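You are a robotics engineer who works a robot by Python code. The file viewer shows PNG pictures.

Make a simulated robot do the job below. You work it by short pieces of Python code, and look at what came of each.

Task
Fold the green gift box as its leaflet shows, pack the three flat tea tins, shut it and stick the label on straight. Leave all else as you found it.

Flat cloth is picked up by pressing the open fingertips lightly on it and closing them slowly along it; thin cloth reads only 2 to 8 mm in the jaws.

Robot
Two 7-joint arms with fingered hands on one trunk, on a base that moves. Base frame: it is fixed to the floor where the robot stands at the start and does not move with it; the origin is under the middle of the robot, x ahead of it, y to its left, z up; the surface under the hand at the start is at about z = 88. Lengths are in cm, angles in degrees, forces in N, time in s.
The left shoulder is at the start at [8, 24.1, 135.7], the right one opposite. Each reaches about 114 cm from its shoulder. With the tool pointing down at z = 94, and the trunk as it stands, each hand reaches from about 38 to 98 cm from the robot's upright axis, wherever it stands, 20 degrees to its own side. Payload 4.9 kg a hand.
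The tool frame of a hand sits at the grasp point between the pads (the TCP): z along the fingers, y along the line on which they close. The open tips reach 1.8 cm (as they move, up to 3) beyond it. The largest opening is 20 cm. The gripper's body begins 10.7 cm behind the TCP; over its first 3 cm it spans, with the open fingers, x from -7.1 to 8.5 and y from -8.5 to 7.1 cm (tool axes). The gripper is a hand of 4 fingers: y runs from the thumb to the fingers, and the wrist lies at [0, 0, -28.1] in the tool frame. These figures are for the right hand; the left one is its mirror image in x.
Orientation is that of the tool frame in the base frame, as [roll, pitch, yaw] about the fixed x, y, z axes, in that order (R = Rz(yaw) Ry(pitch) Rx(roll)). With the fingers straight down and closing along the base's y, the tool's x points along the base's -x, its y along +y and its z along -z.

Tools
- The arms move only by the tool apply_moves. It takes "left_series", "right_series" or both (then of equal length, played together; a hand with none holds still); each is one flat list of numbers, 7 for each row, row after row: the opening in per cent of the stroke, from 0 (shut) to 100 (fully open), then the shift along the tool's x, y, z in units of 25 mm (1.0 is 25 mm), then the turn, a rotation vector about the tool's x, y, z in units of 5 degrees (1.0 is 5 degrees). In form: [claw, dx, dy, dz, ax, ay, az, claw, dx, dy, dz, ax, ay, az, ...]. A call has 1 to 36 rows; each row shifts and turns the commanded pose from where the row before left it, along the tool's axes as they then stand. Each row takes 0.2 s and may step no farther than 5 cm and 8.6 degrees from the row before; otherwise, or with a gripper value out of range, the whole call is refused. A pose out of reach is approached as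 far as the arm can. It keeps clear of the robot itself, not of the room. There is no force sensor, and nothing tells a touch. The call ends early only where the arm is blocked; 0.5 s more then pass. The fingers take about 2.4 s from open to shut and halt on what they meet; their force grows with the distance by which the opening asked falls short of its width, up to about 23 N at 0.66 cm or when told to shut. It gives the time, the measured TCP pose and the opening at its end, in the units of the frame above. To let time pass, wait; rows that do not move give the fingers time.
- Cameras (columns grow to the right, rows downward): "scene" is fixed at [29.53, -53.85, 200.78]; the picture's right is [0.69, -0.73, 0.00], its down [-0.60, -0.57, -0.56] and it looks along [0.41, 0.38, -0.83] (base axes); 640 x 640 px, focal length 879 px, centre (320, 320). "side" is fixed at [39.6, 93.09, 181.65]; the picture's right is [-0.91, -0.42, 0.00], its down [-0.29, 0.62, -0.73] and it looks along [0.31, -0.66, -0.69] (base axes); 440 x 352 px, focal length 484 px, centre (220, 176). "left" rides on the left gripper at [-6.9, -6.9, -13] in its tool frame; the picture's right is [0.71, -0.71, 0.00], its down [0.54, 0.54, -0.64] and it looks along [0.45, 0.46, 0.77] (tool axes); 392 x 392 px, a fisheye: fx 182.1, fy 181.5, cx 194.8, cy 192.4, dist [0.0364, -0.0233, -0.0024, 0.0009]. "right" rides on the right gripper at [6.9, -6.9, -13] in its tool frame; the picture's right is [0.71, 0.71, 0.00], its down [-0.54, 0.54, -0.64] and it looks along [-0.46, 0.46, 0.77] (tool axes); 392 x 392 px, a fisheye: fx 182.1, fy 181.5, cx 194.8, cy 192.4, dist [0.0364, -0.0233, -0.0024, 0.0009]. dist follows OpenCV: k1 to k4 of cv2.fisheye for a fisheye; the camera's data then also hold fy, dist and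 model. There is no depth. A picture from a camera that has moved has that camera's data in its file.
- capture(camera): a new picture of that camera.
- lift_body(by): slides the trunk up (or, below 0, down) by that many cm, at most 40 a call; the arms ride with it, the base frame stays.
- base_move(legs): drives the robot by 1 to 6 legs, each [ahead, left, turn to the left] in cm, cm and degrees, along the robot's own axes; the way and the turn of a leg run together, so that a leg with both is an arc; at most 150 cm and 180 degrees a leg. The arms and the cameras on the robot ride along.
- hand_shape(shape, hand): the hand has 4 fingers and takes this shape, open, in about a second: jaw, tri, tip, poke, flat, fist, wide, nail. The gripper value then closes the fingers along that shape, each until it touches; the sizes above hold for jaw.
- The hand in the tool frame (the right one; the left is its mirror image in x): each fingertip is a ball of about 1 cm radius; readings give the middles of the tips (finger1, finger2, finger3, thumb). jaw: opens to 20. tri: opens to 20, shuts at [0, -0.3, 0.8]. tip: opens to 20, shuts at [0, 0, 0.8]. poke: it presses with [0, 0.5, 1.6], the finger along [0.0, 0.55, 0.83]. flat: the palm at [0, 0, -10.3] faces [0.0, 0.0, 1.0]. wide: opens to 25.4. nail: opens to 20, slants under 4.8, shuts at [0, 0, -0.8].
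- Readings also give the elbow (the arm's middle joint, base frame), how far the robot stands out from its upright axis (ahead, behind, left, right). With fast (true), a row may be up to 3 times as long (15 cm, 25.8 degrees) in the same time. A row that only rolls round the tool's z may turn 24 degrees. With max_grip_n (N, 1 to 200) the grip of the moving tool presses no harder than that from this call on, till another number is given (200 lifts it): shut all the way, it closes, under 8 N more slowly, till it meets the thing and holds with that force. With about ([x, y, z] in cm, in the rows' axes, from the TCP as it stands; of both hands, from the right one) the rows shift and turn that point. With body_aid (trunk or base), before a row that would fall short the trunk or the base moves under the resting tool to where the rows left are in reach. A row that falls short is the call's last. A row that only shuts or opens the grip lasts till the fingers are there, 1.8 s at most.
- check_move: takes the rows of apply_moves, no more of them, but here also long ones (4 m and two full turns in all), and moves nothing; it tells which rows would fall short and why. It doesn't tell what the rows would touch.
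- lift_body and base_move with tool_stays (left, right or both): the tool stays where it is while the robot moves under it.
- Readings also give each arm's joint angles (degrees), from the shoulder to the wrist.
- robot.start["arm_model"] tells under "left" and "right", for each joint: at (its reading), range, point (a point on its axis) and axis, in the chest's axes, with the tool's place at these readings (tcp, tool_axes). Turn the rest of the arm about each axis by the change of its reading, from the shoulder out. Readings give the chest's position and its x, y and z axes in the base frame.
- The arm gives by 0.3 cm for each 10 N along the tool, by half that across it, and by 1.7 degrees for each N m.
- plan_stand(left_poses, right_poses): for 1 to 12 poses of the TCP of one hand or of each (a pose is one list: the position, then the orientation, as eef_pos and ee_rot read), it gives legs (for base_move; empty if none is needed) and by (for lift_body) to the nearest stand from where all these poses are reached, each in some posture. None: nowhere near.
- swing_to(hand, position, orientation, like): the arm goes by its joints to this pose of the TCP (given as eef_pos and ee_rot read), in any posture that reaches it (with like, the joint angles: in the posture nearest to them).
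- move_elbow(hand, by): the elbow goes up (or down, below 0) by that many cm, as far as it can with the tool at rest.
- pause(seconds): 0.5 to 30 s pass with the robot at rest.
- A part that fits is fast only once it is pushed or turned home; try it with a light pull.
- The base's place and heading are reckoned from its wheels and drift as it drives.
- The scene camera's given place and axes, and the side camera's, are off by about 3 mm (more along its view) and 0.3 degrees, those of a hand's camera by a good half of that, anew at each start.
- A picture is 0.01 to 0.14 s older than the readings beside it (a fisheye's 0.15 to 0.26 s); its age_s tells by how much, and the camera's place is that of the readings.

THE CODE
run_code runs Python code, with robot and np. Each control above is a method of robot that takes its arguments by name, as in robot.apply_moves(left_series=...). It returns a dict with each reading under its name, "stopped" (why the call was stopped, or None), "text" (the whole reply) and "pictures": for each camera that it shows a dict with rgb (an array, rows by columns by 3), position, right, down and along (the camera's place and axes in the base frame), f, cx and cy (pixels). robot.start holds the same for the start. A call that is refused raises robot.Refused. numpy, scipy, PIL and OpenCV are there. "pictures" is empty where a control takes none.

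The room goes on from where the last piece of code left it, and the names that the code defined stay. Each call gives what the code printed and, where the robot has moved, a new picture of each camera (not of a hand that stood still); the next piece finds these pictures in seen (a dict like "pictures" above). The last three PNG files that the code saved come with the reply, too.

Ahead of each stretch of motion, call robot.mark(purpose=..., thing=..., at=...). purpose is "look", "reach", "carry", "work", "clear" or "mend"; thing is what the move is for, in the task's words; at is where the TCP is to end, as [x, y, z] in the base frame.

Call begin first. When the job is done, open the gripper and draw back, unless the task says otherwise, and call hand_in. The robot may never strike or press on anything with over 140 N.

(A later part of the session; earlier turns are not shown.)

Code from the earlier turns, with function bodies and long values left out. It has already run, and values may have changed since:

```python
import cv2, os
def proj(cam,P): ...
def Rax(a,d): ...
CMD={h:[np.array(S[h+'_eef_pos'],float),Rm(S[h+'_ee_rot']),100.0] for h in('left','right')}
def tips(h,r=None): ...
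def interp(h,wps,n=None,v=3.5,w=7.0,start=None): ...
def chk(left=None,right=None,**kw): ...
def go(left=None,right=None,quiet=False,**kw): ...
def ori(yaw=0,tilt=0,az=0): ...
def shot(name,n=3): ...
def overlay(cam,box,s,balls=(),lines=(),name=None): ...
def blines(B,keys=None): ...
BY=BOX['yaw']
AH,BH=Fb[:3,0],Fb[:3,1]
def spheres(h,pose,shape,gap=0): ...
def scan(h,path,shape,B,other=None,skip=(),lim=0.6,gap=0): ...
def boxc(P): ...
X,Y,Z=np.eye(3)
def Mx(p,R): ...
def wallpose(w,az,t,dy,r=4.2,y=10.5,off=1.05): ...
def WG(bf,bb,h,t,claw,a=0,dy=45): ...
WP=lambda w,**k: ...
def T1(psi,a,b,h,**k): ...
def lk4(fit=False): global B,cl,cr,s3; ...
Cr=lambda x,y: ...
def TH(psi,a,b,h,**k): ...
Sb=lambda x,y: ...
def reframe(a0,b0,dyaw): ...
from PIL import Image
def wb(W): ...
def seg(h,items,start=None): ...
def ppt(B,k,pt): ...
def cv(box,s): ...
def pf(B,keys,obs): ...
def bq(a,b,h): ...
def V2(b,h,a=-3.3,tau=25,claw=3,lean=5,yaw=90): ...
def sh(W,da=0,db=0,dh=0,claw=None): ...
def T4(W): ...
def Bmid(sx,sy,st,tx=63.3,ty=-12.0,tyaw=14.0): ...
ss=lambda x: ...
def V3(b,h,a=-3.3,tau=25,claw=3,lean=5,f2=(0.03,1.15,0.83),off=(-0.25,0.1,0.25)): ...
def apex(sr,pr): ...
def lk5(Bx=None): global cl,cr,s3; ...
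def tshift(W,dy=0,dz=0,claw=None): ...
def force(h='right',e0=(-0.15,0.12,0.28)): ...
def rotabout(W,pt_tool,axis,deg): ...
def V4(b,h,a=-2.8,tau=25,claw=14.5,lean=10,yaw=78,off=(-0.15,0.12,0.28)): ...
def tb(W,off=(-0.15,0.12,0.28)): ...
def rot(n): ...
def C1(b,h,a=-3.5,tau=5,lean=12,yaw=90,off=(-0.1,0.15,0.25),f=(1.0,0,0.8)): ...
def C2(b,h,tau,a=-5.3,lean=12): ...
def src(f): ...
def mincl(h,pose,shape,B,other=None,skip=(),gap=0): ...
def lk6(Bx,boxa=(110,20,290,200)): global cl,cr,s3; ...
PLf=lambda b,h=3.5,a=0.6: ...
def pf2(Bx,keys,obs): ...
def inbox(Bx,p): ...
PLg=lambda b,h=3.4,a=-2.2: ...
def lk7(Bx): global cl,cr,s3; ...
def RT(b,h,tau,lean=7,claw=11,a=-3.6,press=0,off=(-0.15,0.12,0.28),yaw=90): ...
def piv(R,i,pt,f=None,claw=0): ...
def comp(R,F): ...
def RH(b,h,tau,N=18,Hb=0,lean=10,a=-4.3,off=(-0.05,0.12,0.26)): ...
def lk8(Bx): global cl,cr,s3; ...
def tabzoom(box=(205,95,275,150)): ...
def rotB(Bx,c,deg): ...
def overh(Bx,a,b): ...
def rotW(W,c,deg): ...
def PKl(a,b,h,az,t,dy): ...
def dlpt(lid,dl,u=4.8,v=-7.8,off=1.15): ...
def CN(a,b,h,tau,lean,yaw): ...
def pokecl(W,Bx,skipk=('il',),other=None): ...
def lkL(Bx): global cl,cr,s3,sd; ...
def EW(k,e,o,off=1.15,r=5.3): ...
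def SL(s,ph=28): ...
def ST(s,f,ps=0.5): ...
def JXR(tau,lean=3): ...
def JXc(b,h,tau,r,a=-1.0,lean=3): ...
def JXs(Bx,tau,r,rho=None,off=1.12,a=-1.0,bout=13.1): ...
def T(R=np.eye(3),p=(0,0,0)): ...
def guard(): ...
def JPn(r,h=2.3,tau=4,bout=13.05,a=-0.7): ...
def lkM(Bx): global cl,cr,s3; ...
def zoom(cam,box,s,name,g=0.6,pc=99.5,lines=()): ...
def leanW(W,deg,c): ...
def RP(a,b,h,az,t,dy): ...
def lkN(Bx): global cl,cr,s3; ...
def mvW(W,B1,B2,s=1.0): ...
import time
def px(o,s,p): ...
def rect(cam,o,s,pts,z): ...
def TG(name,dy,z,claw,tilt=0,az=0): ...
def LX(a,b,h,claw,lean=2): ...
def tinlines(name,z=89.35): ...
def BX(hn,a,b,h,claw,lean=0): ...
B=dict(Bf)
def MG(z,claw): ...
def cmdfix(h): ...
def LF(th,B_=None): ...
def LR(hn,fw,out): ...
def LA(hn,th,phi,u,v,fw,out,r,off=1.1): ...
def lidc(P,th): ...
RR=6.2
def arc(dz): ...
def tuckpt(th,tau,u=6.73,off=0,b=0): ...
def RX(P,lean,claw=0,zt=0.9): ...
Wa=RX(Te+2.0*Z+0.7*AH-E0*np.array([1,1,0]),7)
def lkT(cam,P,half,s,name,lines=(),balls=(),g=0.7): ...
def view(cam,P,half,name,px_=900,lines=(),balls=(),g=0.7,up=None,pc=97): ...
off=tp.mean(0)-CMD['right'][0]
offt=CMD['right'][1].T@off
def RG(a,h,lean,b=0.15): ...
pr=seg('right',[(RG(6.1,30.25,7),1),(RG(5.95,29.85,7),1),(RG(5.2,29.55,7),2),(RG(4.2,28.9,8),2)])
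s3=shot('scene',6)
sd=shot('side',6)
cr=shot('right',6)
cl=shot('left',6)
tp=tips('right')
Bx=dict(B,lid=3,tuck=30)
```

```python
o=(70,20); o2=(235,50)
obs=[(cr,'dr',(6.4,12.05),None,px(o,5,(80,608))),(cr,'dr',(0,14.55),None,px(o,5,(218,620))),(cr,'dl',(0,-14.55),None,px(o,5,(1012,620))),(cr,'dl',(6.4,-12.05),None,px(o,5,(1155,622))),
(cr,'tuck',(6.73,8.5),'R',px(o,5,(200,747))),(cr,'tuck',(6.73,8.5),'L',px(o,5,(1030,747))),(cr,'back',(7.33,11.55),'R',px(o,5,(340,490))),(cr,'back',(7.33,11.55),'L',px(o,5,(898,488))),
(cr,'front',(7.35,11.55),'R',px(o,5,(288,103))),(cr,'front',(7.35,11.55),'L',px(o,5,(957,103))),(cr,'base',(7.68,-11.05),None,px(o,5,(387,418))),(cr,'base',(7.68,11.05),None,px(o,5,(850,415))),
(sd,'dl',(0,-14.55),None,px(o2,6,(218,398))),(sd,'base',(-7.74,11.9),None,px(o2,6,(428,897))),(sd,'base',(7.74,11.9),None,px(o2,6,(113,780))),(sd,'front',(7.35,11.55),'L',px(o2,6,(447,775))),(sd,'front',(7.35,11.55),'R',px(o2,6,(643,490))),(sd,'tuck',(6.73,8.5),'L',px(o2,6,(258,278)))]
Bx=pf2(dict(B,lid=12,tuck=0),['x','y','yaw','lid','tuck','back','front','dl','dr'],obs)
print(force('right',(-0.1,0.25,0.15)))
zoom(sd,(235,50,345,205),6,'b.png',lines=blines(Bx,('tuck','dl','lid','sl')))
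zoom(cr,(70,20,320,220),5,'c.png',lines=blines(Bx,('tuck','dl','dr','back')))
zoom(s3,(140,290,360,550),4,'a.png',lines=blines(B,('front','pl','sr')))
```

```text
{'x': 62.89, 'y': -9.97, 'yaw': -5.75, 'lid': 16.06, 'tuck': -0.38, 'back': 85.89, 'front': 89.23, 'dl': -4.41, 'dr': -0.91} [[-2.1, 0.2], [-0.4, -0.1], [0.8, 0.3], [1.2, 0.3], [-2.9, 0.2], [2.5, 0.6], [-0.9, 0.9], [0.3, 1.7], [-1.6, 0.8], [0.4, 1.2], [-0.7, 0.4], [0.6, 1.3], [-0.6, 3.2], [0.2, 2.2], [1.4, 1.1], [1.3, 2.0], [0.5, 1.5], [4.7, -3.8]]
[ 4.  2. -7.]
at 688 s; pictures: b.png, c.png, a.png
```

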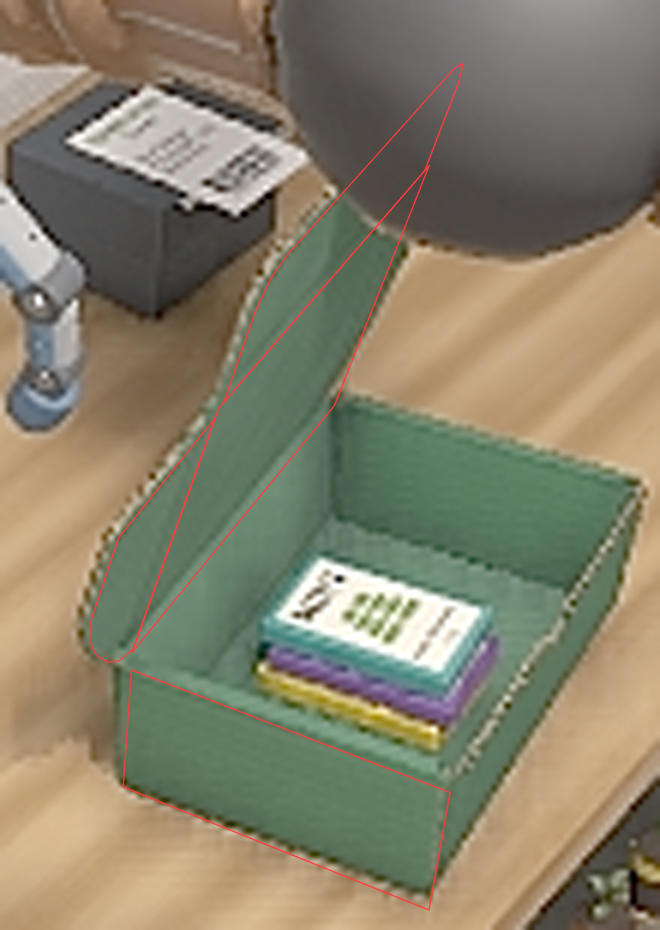

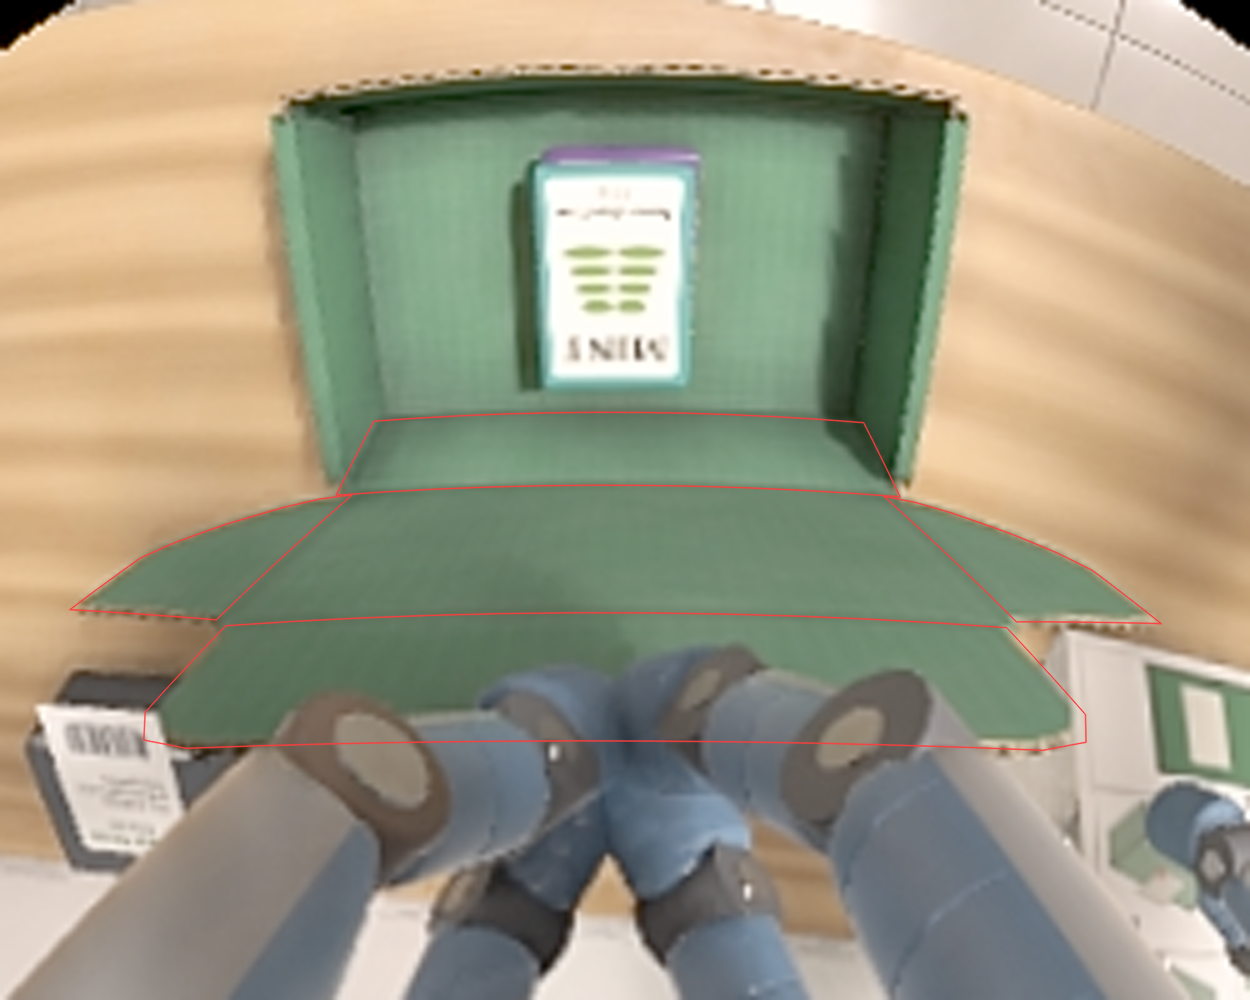

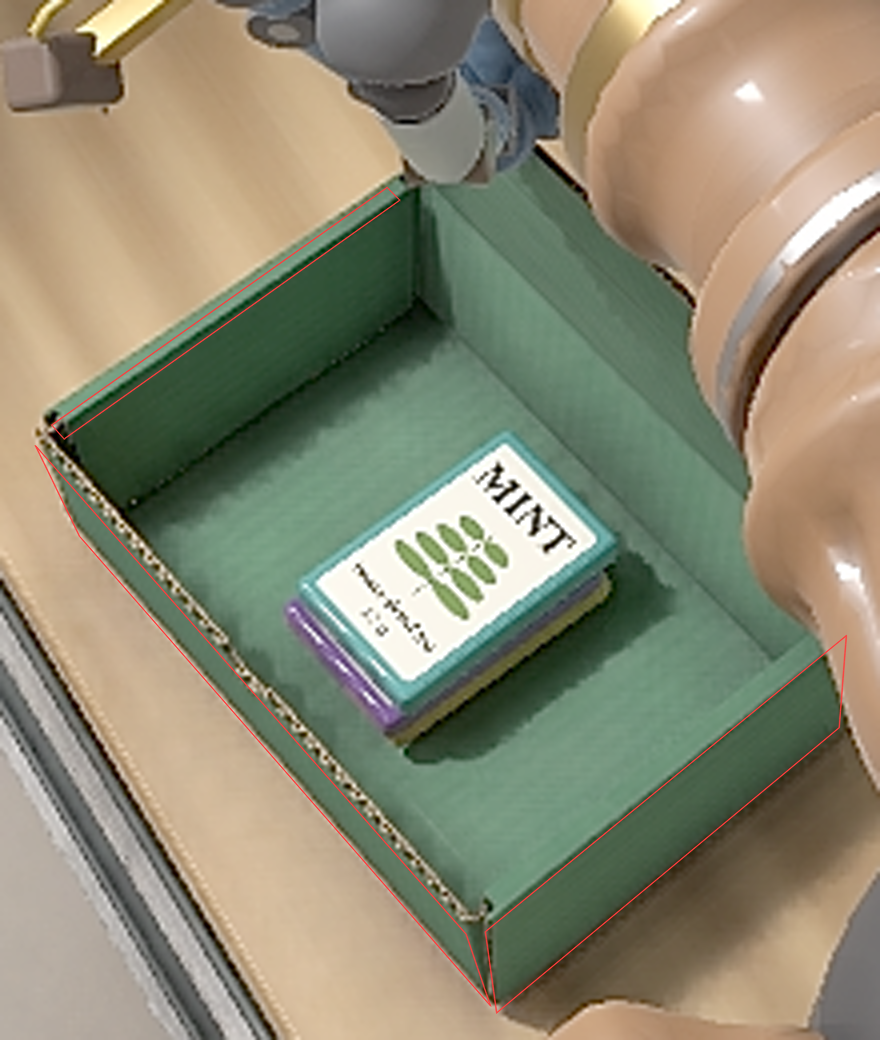

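```python
def LH(a,b,h,fw=0,out=25,r=RR):
    R=LR('left',fw,out); return [bq(a,b,h)-R@np.array([-r,0,0.8]),R,(r-1)*10]
Bn=dict(B,lid=13.2,tuck=0,back=87.7,dl=-5)
print([boxc(p).round(1).tolist() for p in blines(Bn,('tuck',))[0]])
wl=[LH(5.5,15.5,24.8,-5,20),LH(3.0,12.8,23.3,0,26),LH(3.2,10.6,20.8,0,28)]
pl=interp('left',wl,v=2.2); print(len(pl))
scan('left',pl,'jaw',Bn,lim=1.2,gap=None,other=('right',CMD['right'],'jaw',0))
chk(left=pl)
def mind(Wl,Wr,gl,gr):
    Q,r1,N1=spheres('left',Wl,'jaw',gl); Q2,r2,N2=spheres('right',Wr,'jaw',gr); d=np.linalg.norm(Q[:,None]-Q2[None],axis=2)-r1[:,None]-r2[None]; i,j=np.unravel_index(d.argmin(),d.shape); return round(d.min(),1),N1[i],N2[j]
print(mind(pl[-1],CMD['right'],10.4,0),mind(LH(6,10.6,20.8,0,28),RG(3,27,10),10.4,0))
```

```text
[[5.1, -10.3, 22.1], [4.2, -10.3, 27.0], [3.9, -9.7, 28.3], [3.9, -8.5, 28.7], [3.9, 8.5, 28.7], [3.9, 9.7, 28.3], [4.2, 10.3, 27.0], [5.1, 10.3, 22.1], [5.1, -10.3, 22.1]]
8
6 [ 73.4   0.6 110.4] f1_tip/lid:0.9 f1_tip/tuck:1.1 f1_tip/dl:1.0
7 [ 73.4   0.  109.6] f1/lid:1.0 f1_tip/lid:0.9 f1/tuck:1.0 f1_tip/tuck:1.0 f1_tip/dl:0.9
every row is in reach
left fingertips at the last pose, as now bent (base frame): [[67.3, 0.3, 108.9], [72.8, -5.6, 111.8], [79.4, -0.8, 109.0], [73.9, 5.1, 106.0]]
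(np.float64(4.2), 'f2', 'f2') (np.float64(6.3), 'f2', 'f2')
at 688 s; pictures: scene, side
```

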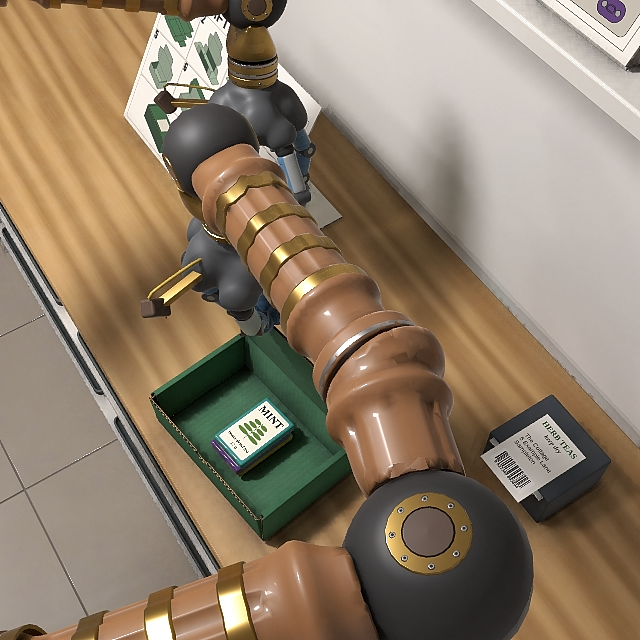

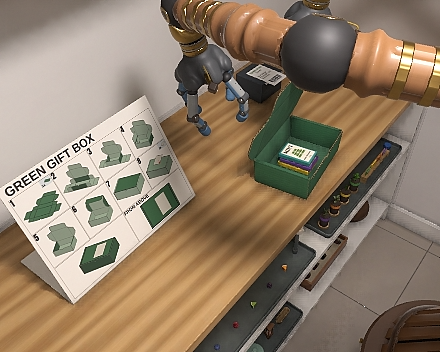

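```python
robot.mark(purpose='reach',thing="the lid's top left corner, to back the tuck's crease",at=pl[-1][0].round(1).tolist())
r=go(left=pl)
def lkP(Bx,keys=('tuck','dl','dr','back')):
    global s3,sd,cr,cl
    s3=shot('scene',4); sd=shot('side',4); cr=shot('right',4); cl=shot('left',4)
    for h in ('left','right'): print(h,[boxc(p).round(2).tolist() for p in tips(h)])
    zoom(cr,(50,10,340,230),4,'a.png',lines=blines(Bx,keys)); zoom(cl,(20,20,330,290),4,'b.png',lines=blines(Bx,keys),pc=90)
    zoom(sd,(225,40,355,205),6,'c.png',lines=blines(Bx,('tuck','dl','lid','sl')))
lkP(Bn)
```

```text
t 689.7 stopped None
left jaw p [ 73.32   0.05 109.69] err [-0.1   0.04  0.08] rerr [-0.06 -0.6  -0.1 ] gap 10.22 q [31.2, 95.1, -107.3, 88.9, 117.1, -52.0, -49.7] elb [48.37, 43.77, 146.53]
   tips tool [[-6.11, -0.05, 0.78], [0.03, 6.13, 0.81], [6.07, 0.11, 0.78], [-0.07, -6.06, 0.78]]
   tips base [[67.21, 0.3, 108.91], [72.78, -5.72, 111.85], [79.33, -0.98, 109.12], [73.76, 5.02, 106.16]]
left [[3.19, 10.69, 20.81], [9.29, 5.21, 23.75], [15.37, 10.53, 21.02], [9.27, 15.99, 18.06]]
right [[3.39, 0.97, 29.11], [4.6, 0.68, 29.17], [4.96, -0.62, 29.22], [3.54, -0.46, 29.13]]
at 690 s; pictures: scene, left, side, a.png, b.png, c.png
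```

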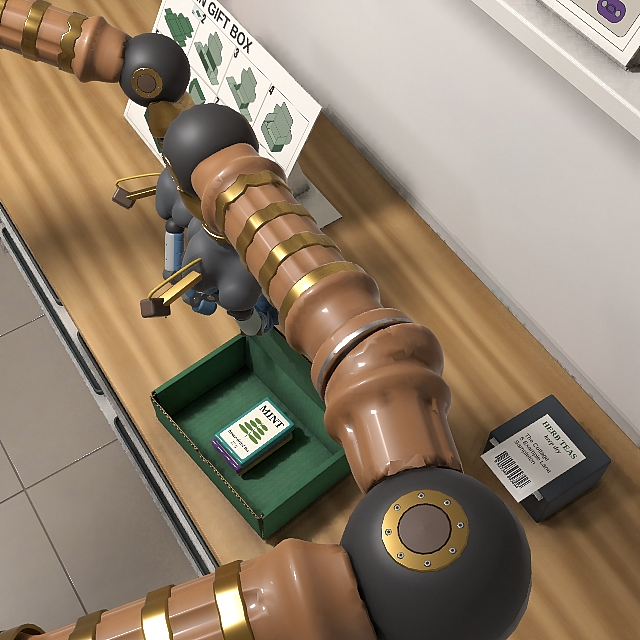

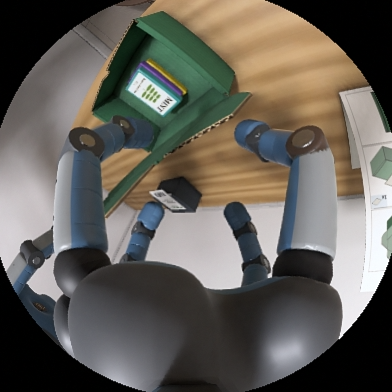

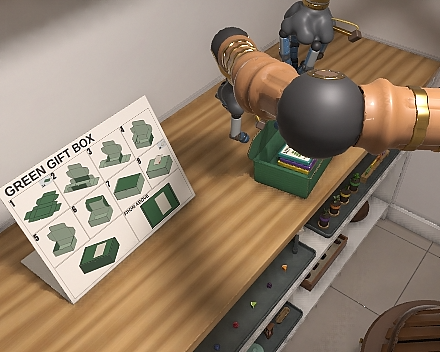

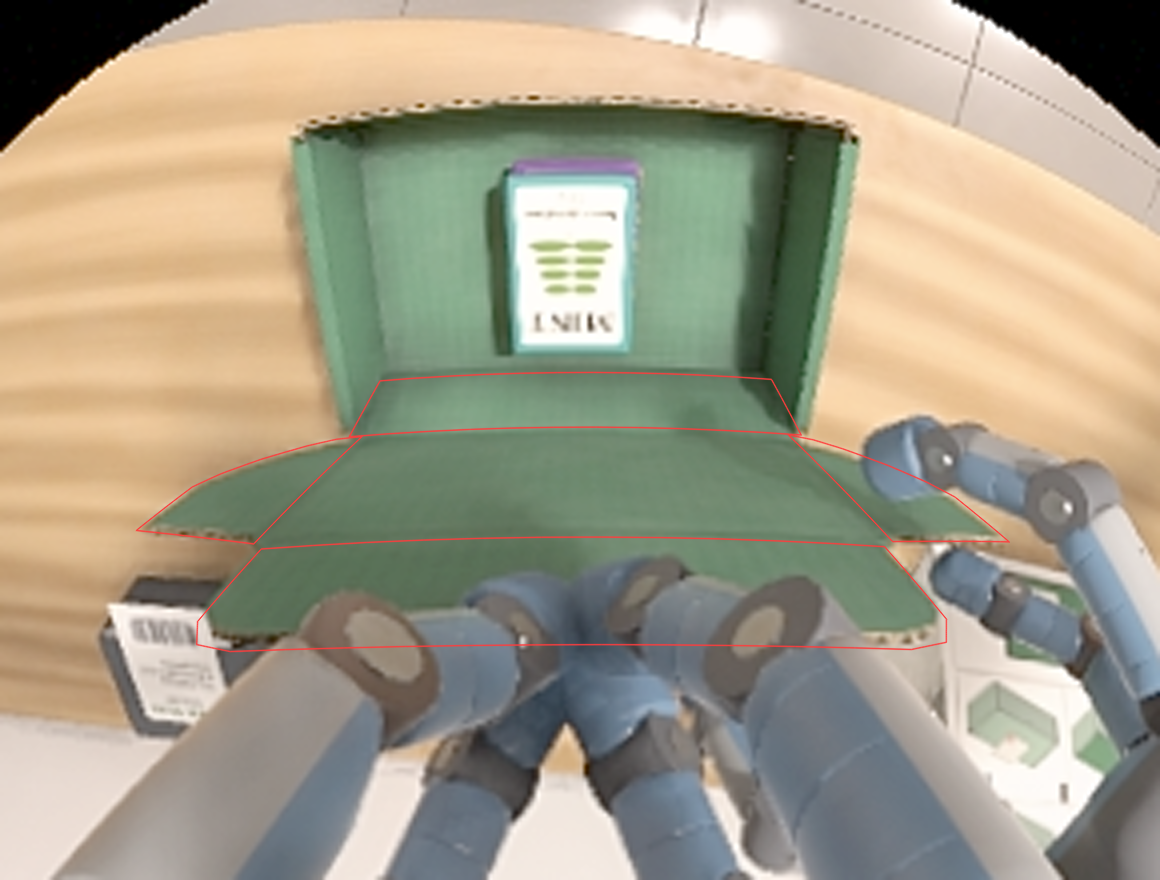

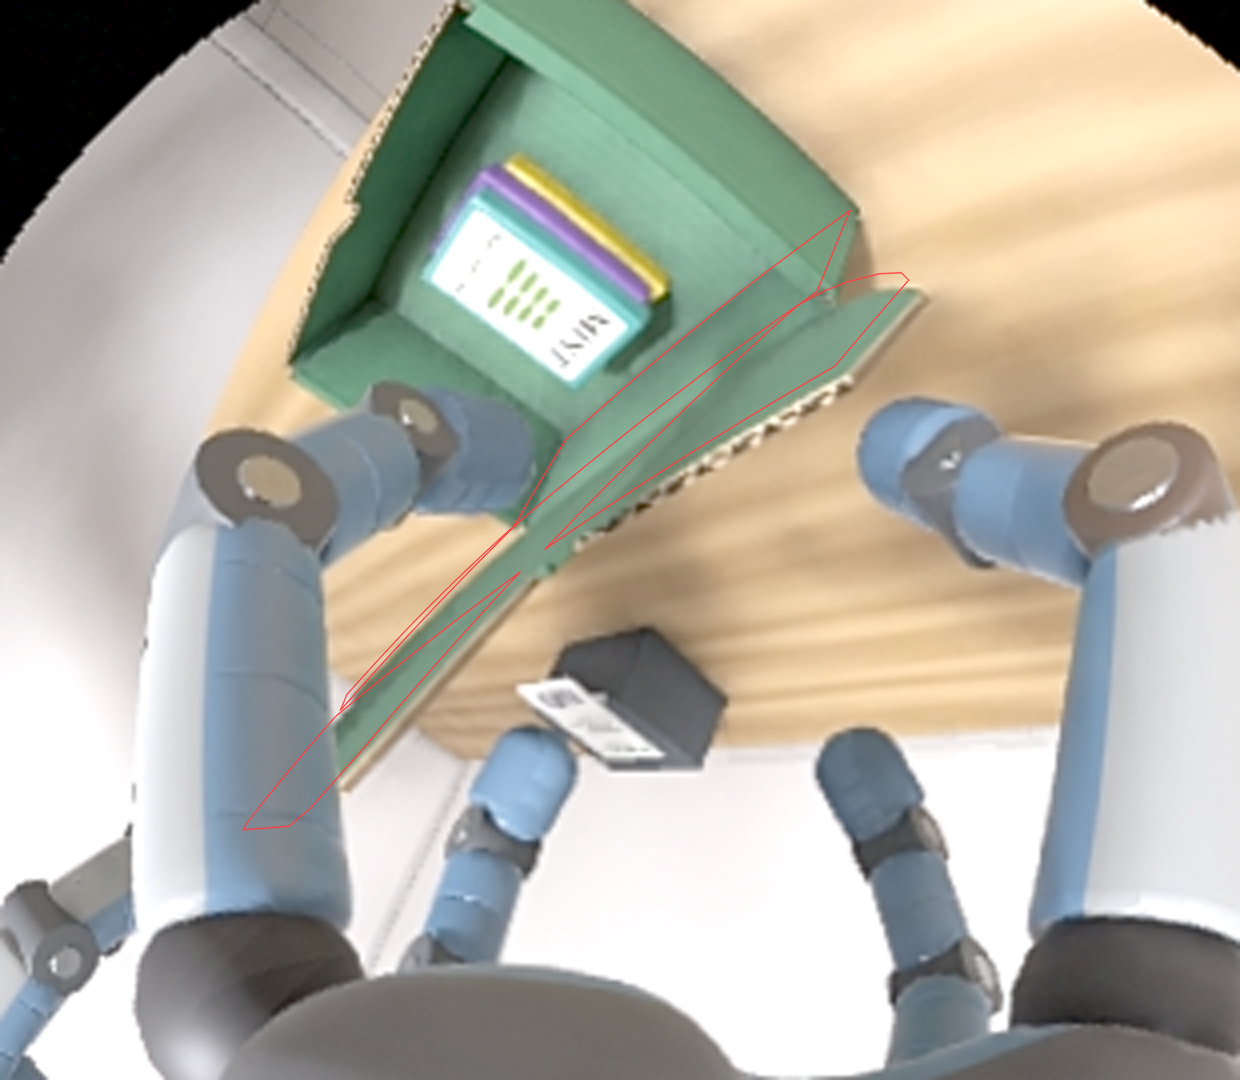

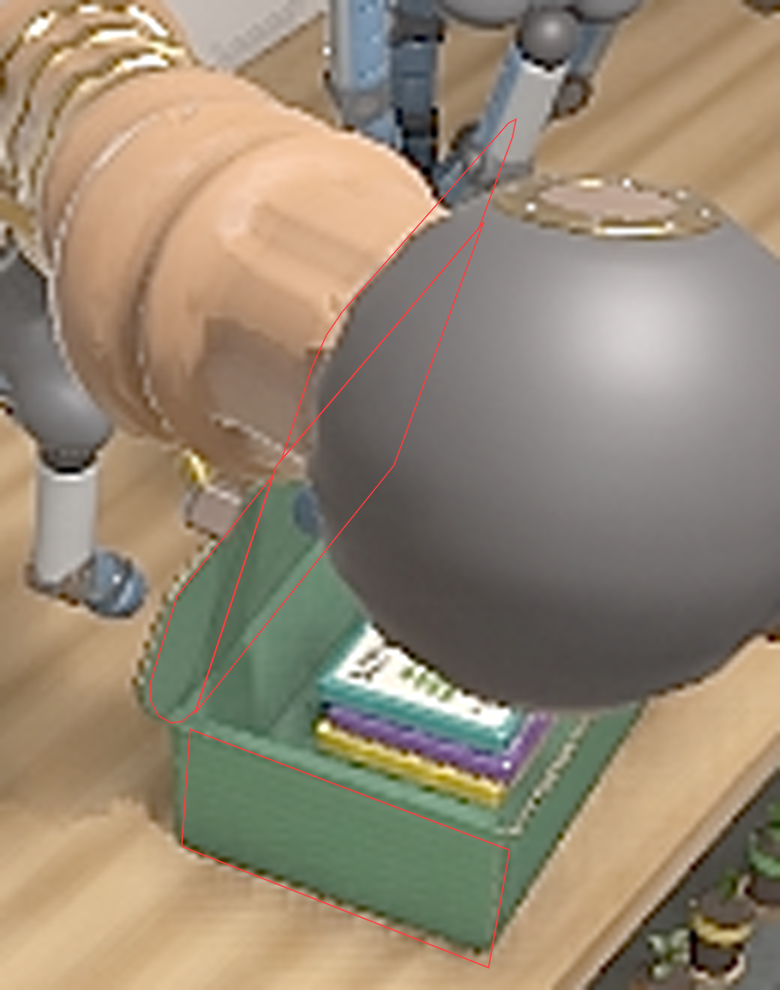

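```python
pl=seg('left',[(LH(4.5,10.5,20.8,0,28),1),(LH(6.3,10.5,20.9,0,28),4),(LH(6.5,10.5,20.9,0,28),1)])
W0=CMD['right']
pr=seg('right',[(W0,3),(RG(4.1,28.5,9),2),(RG(3.9,28.1,10),1)])
robot.mark(purpose='work',thing="the lid's front tuck: crease it",at=pr[-1][0].round(1).tolist())
r=go(left=pl,right=pr)
Bx=dict(B,lid=2,tuck=36,dl=-5)
lkP(Bx); print(force('right',(-0.1,0.25,0.15)))
```

```text
t 691.4 stopped None
left jaw p [ 76.59  -0.1  109.82] err [-0.11  0.29  0.11] rerr [-0.07 -0.7  -0.1 ] gap 10.3 q [28.6, 92.8, -105.9, 82.0, 117.5, -55.0, -53.1] elb [49.35, 41.63, 145.52]
   tips tool [[-6.29, -0.07, 0.8], [0.03, 6.13, 0.81], [6.07, 0.11, 0.78], [-0.07, -6.06, 0.78]]
   tips base [[70.31, 0.18, 109.0], [76.05, -5.87, 111.98], [82.6, -1.13, 109.26], [77.03, 4.86, 106.29]]
right jaw p [ 66.78 -10.13 117.46] err [-0.1   0.37  0.37] rerr [ 0.52 -0.08 -0.21] gap 0.0 q [37.6, 100.0, -96.2, 111.9, 86.8, -78.2, 35.7] elb [45.33, -47.97, 151.47]
   tips tool [[0.96, 0.08, 0.93], [-0.02, 0.71, 1.07], [-1.11, 0.02, 1.02], [0.0, -0.87, 0.91]]
   tips base [[66.4, -9.35, 116.44], [67.52, -9.7, 116.5], [67.67, -10.98, 116.59], [66.28, -10.69, 116.45]]
left [[6.28, 10.86, 20.9], [12.56, 5.37, 23.88], [18.64, 10.68, 21.16], [12.54, 16.14, 18.19]]
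right [[3.27, 1.01, 28.34], [4.42, 0.76, 28.4], [4.68, -0.5, 28.49], [3.27, -0.34, 28.35]]
[-0. -8. -7.]
at 691 s; pictures: scene, right, left, side, a.png, b.png, c.png
```

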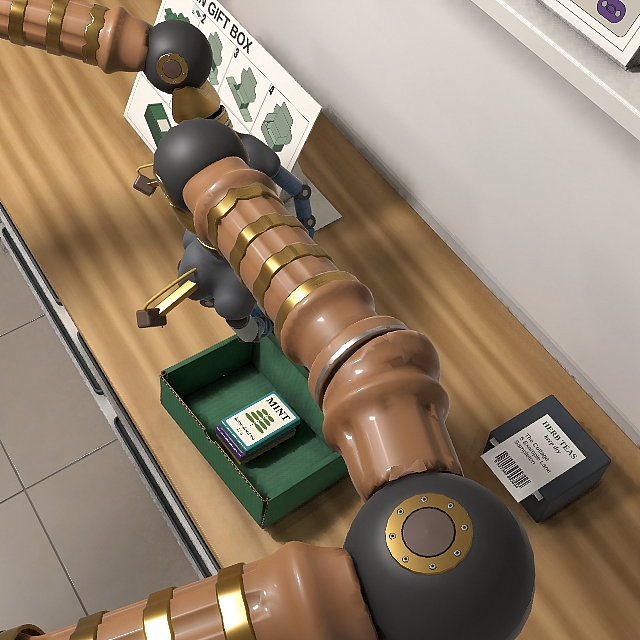

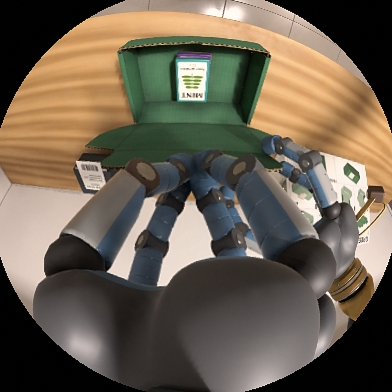

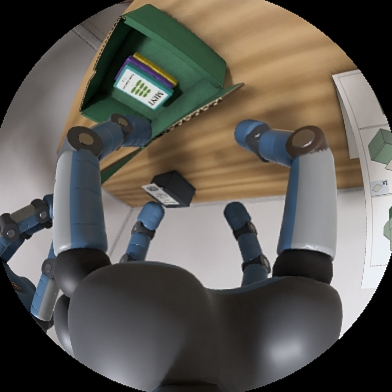

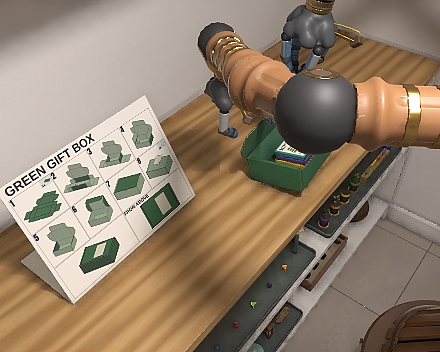

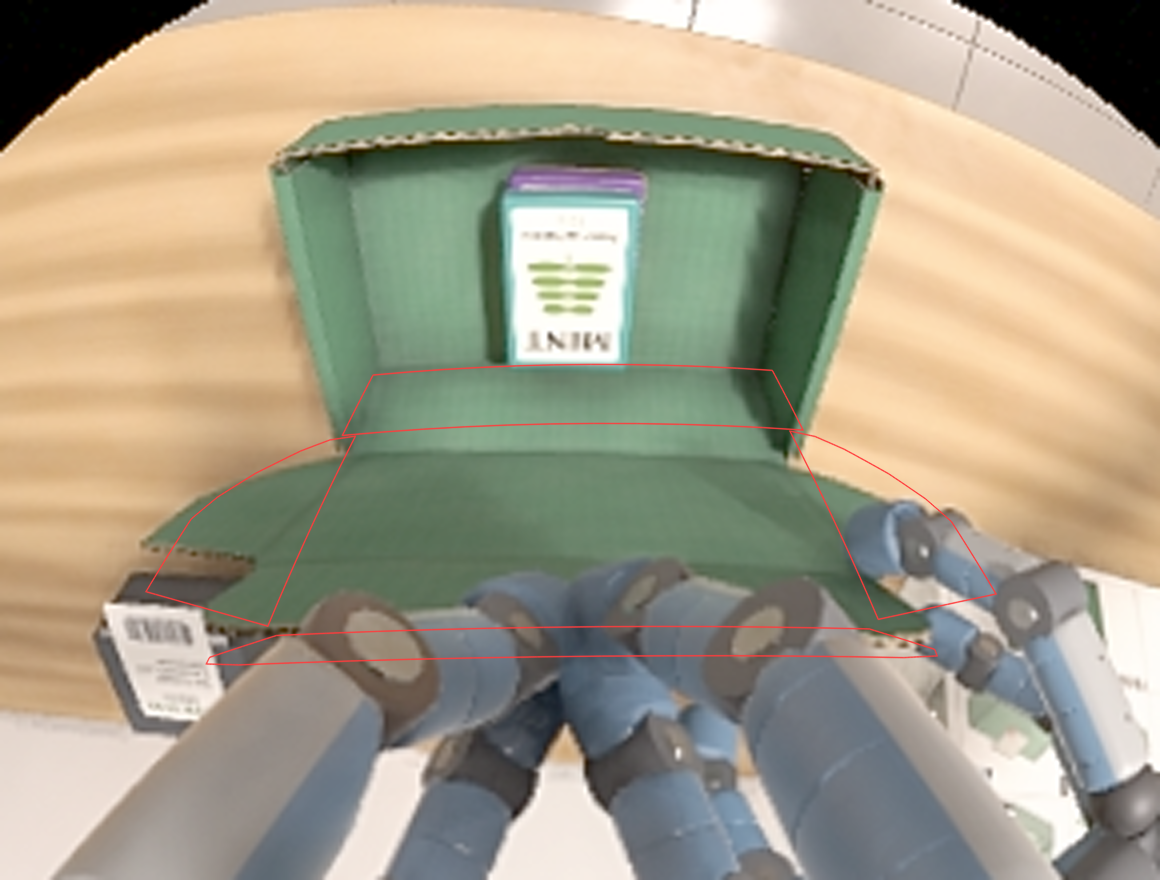

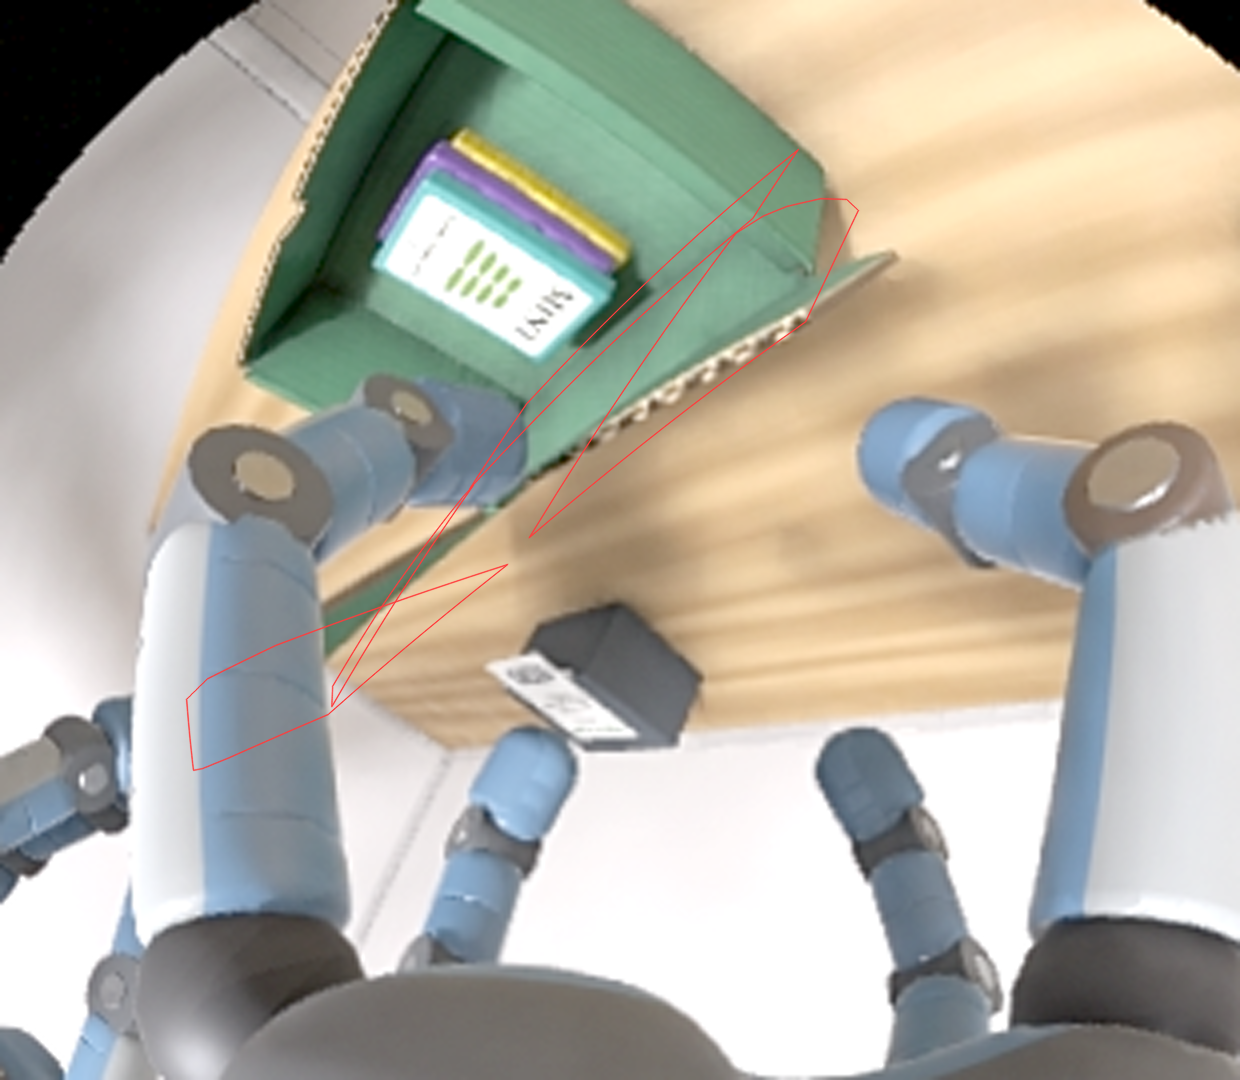

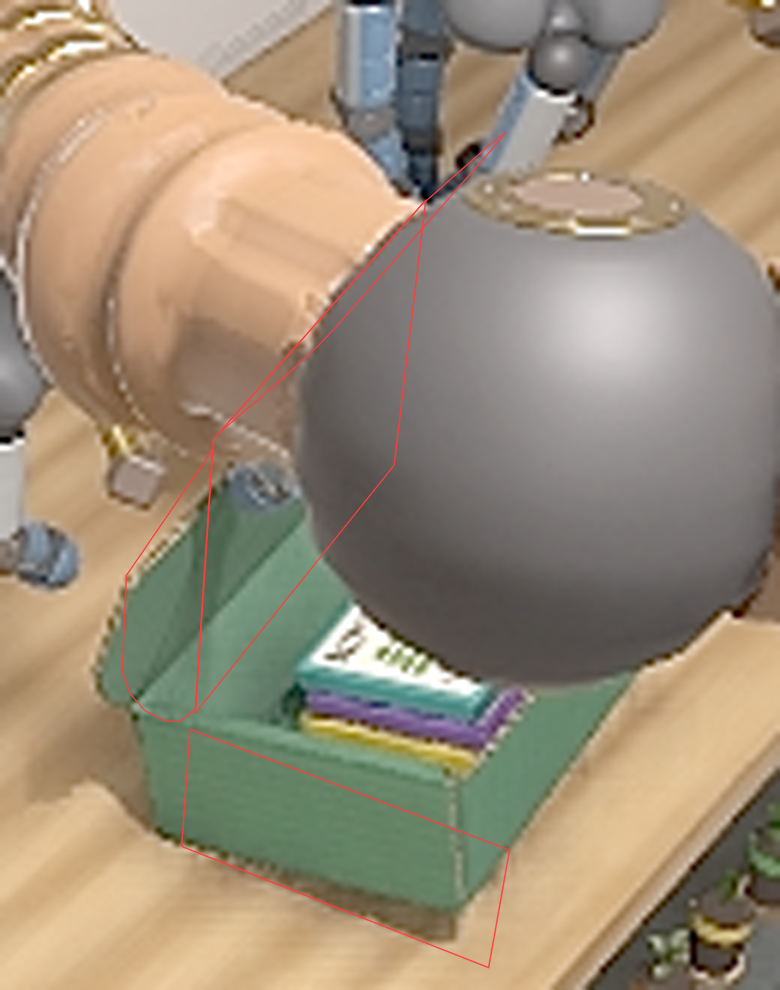

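```python
o=(50,10); o2=(225,40); o3=(20,20)
obs=[(cr,'dr',(6.4,12.05),None,px(o,4,(141,543))),(cr,'dr',(0,14.55),None,px(o,4,(252,560))),
(cr,'tuck',(6.73,8.5),'R',px(o,4,(222,630))),(cr,'tuck',(6.73,8.5),'L',px(o,4,(912,648))),(cr,'back',(7.33,11.55),'R',px(o,4,(338,452))),(cr,'back',(7.33,11.55),'L',px(o,4,(795,460))),
(cr,'front',(7.35,11.55),'R',px(o,4,(279,160))),(cr,'front',(7.35,11.55),'L',px(o,4,(878,175))),(cr,'base',(-7.74,-11.9),None,px(o,4,(318,122))),(cr,'base',(-7.74,11.9),None,px(o,4,(832,135))),
(sd,'base',(-7.74,11.9),None,px(o2,6,(460,908))),(sd,'base',(7.74,11.9),None,px(o2,6,(158,833))),(sd,'front',(7.35,11.55),'L',px(o2,6,(455,778))),
(cl,'dl',(6.4,-12.05),None,px(o3,4,(808,317))),(cl,'dl',(0,-14.55),None,px(o3,4,(525,478))),(cl,'base',(7.74,11.9),None,px(o3,4,(823,170))),(cl,'front',(7.35,11.55),'R',px(o3,4,(243,362))),(cl,'lid',(15.07,10.3),'L',px(o3,4,(490,513)))]
Bx=pf2(dict(B,lid=30,tuck=0,rb=15),['x','y','yaw','lid','tuck','back','front','dl','dr','rb'],obs)
zoom(cr,(50,10,340,230),4,'a.png',lines=blines(Bx,('tuck','dl','dr','back','front'))); zoom(cl,(20,20,330,290),4,'b.png',lines=blines(Bx,('tuck','dl','sl')),pc=90)
print([boxc(p).round(1).tolist() for p in blines(Bx,('tuck',))[0]]); print([boxc(p).round(1).tolist() for p in blines(Bx,('back',))[0]])
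zoom(s3,(140,290,360,550),4,'c.png',lines=blines(Bx,('front','pl','sr')))
```

```text
{'x': 63.56, 'y': -9.85, 'yaw': -8.27, 'lid': 28.96, 'tuck': 12.77, 'back': 85.74, 'front': 87.98, 'dl': -5.51, 'dr': 2.62, 'rb': 10.79} [[-1.9, 0.2], [0.7, 2.5], [1.7, -0.1], [-1.1, -0.1], [1.6, 1.7], [-1.7, 3.1], [0.7, 0.0], [0.0, 2.3], [1.8, -0.1], [0.9, 1.8], [0.3, 1.9], [0.4, 0.4], [0.9, 0.9], [-0.1, 0.0], [-4.4, 3.0], [-0.5, -0.7], [-1.7, 0.4], [-2.3, -0.3]]
[[5.9, -10.3, 21.7], [3.7, -10.2, 26.2], [3.1, -9.6, 27.3], [3.0, -8.4, 27.7], [3.9, 8.6, 27.7], [4.1, 9.8, 27.3], [4.7, 10.3, 26.2], [7.0, 10.2, 21.7], [5.9, -10.3, 21.7]]
[[7.6, -11.7, 0.0], [9.5, -11.8, 7.1], [10.7, 11.3, 7.1], [8.8, 11.4, 0.0], [7.6, -11.7, 0.0]]
at 691 s; pictures: a.png, b.png, c.png
```

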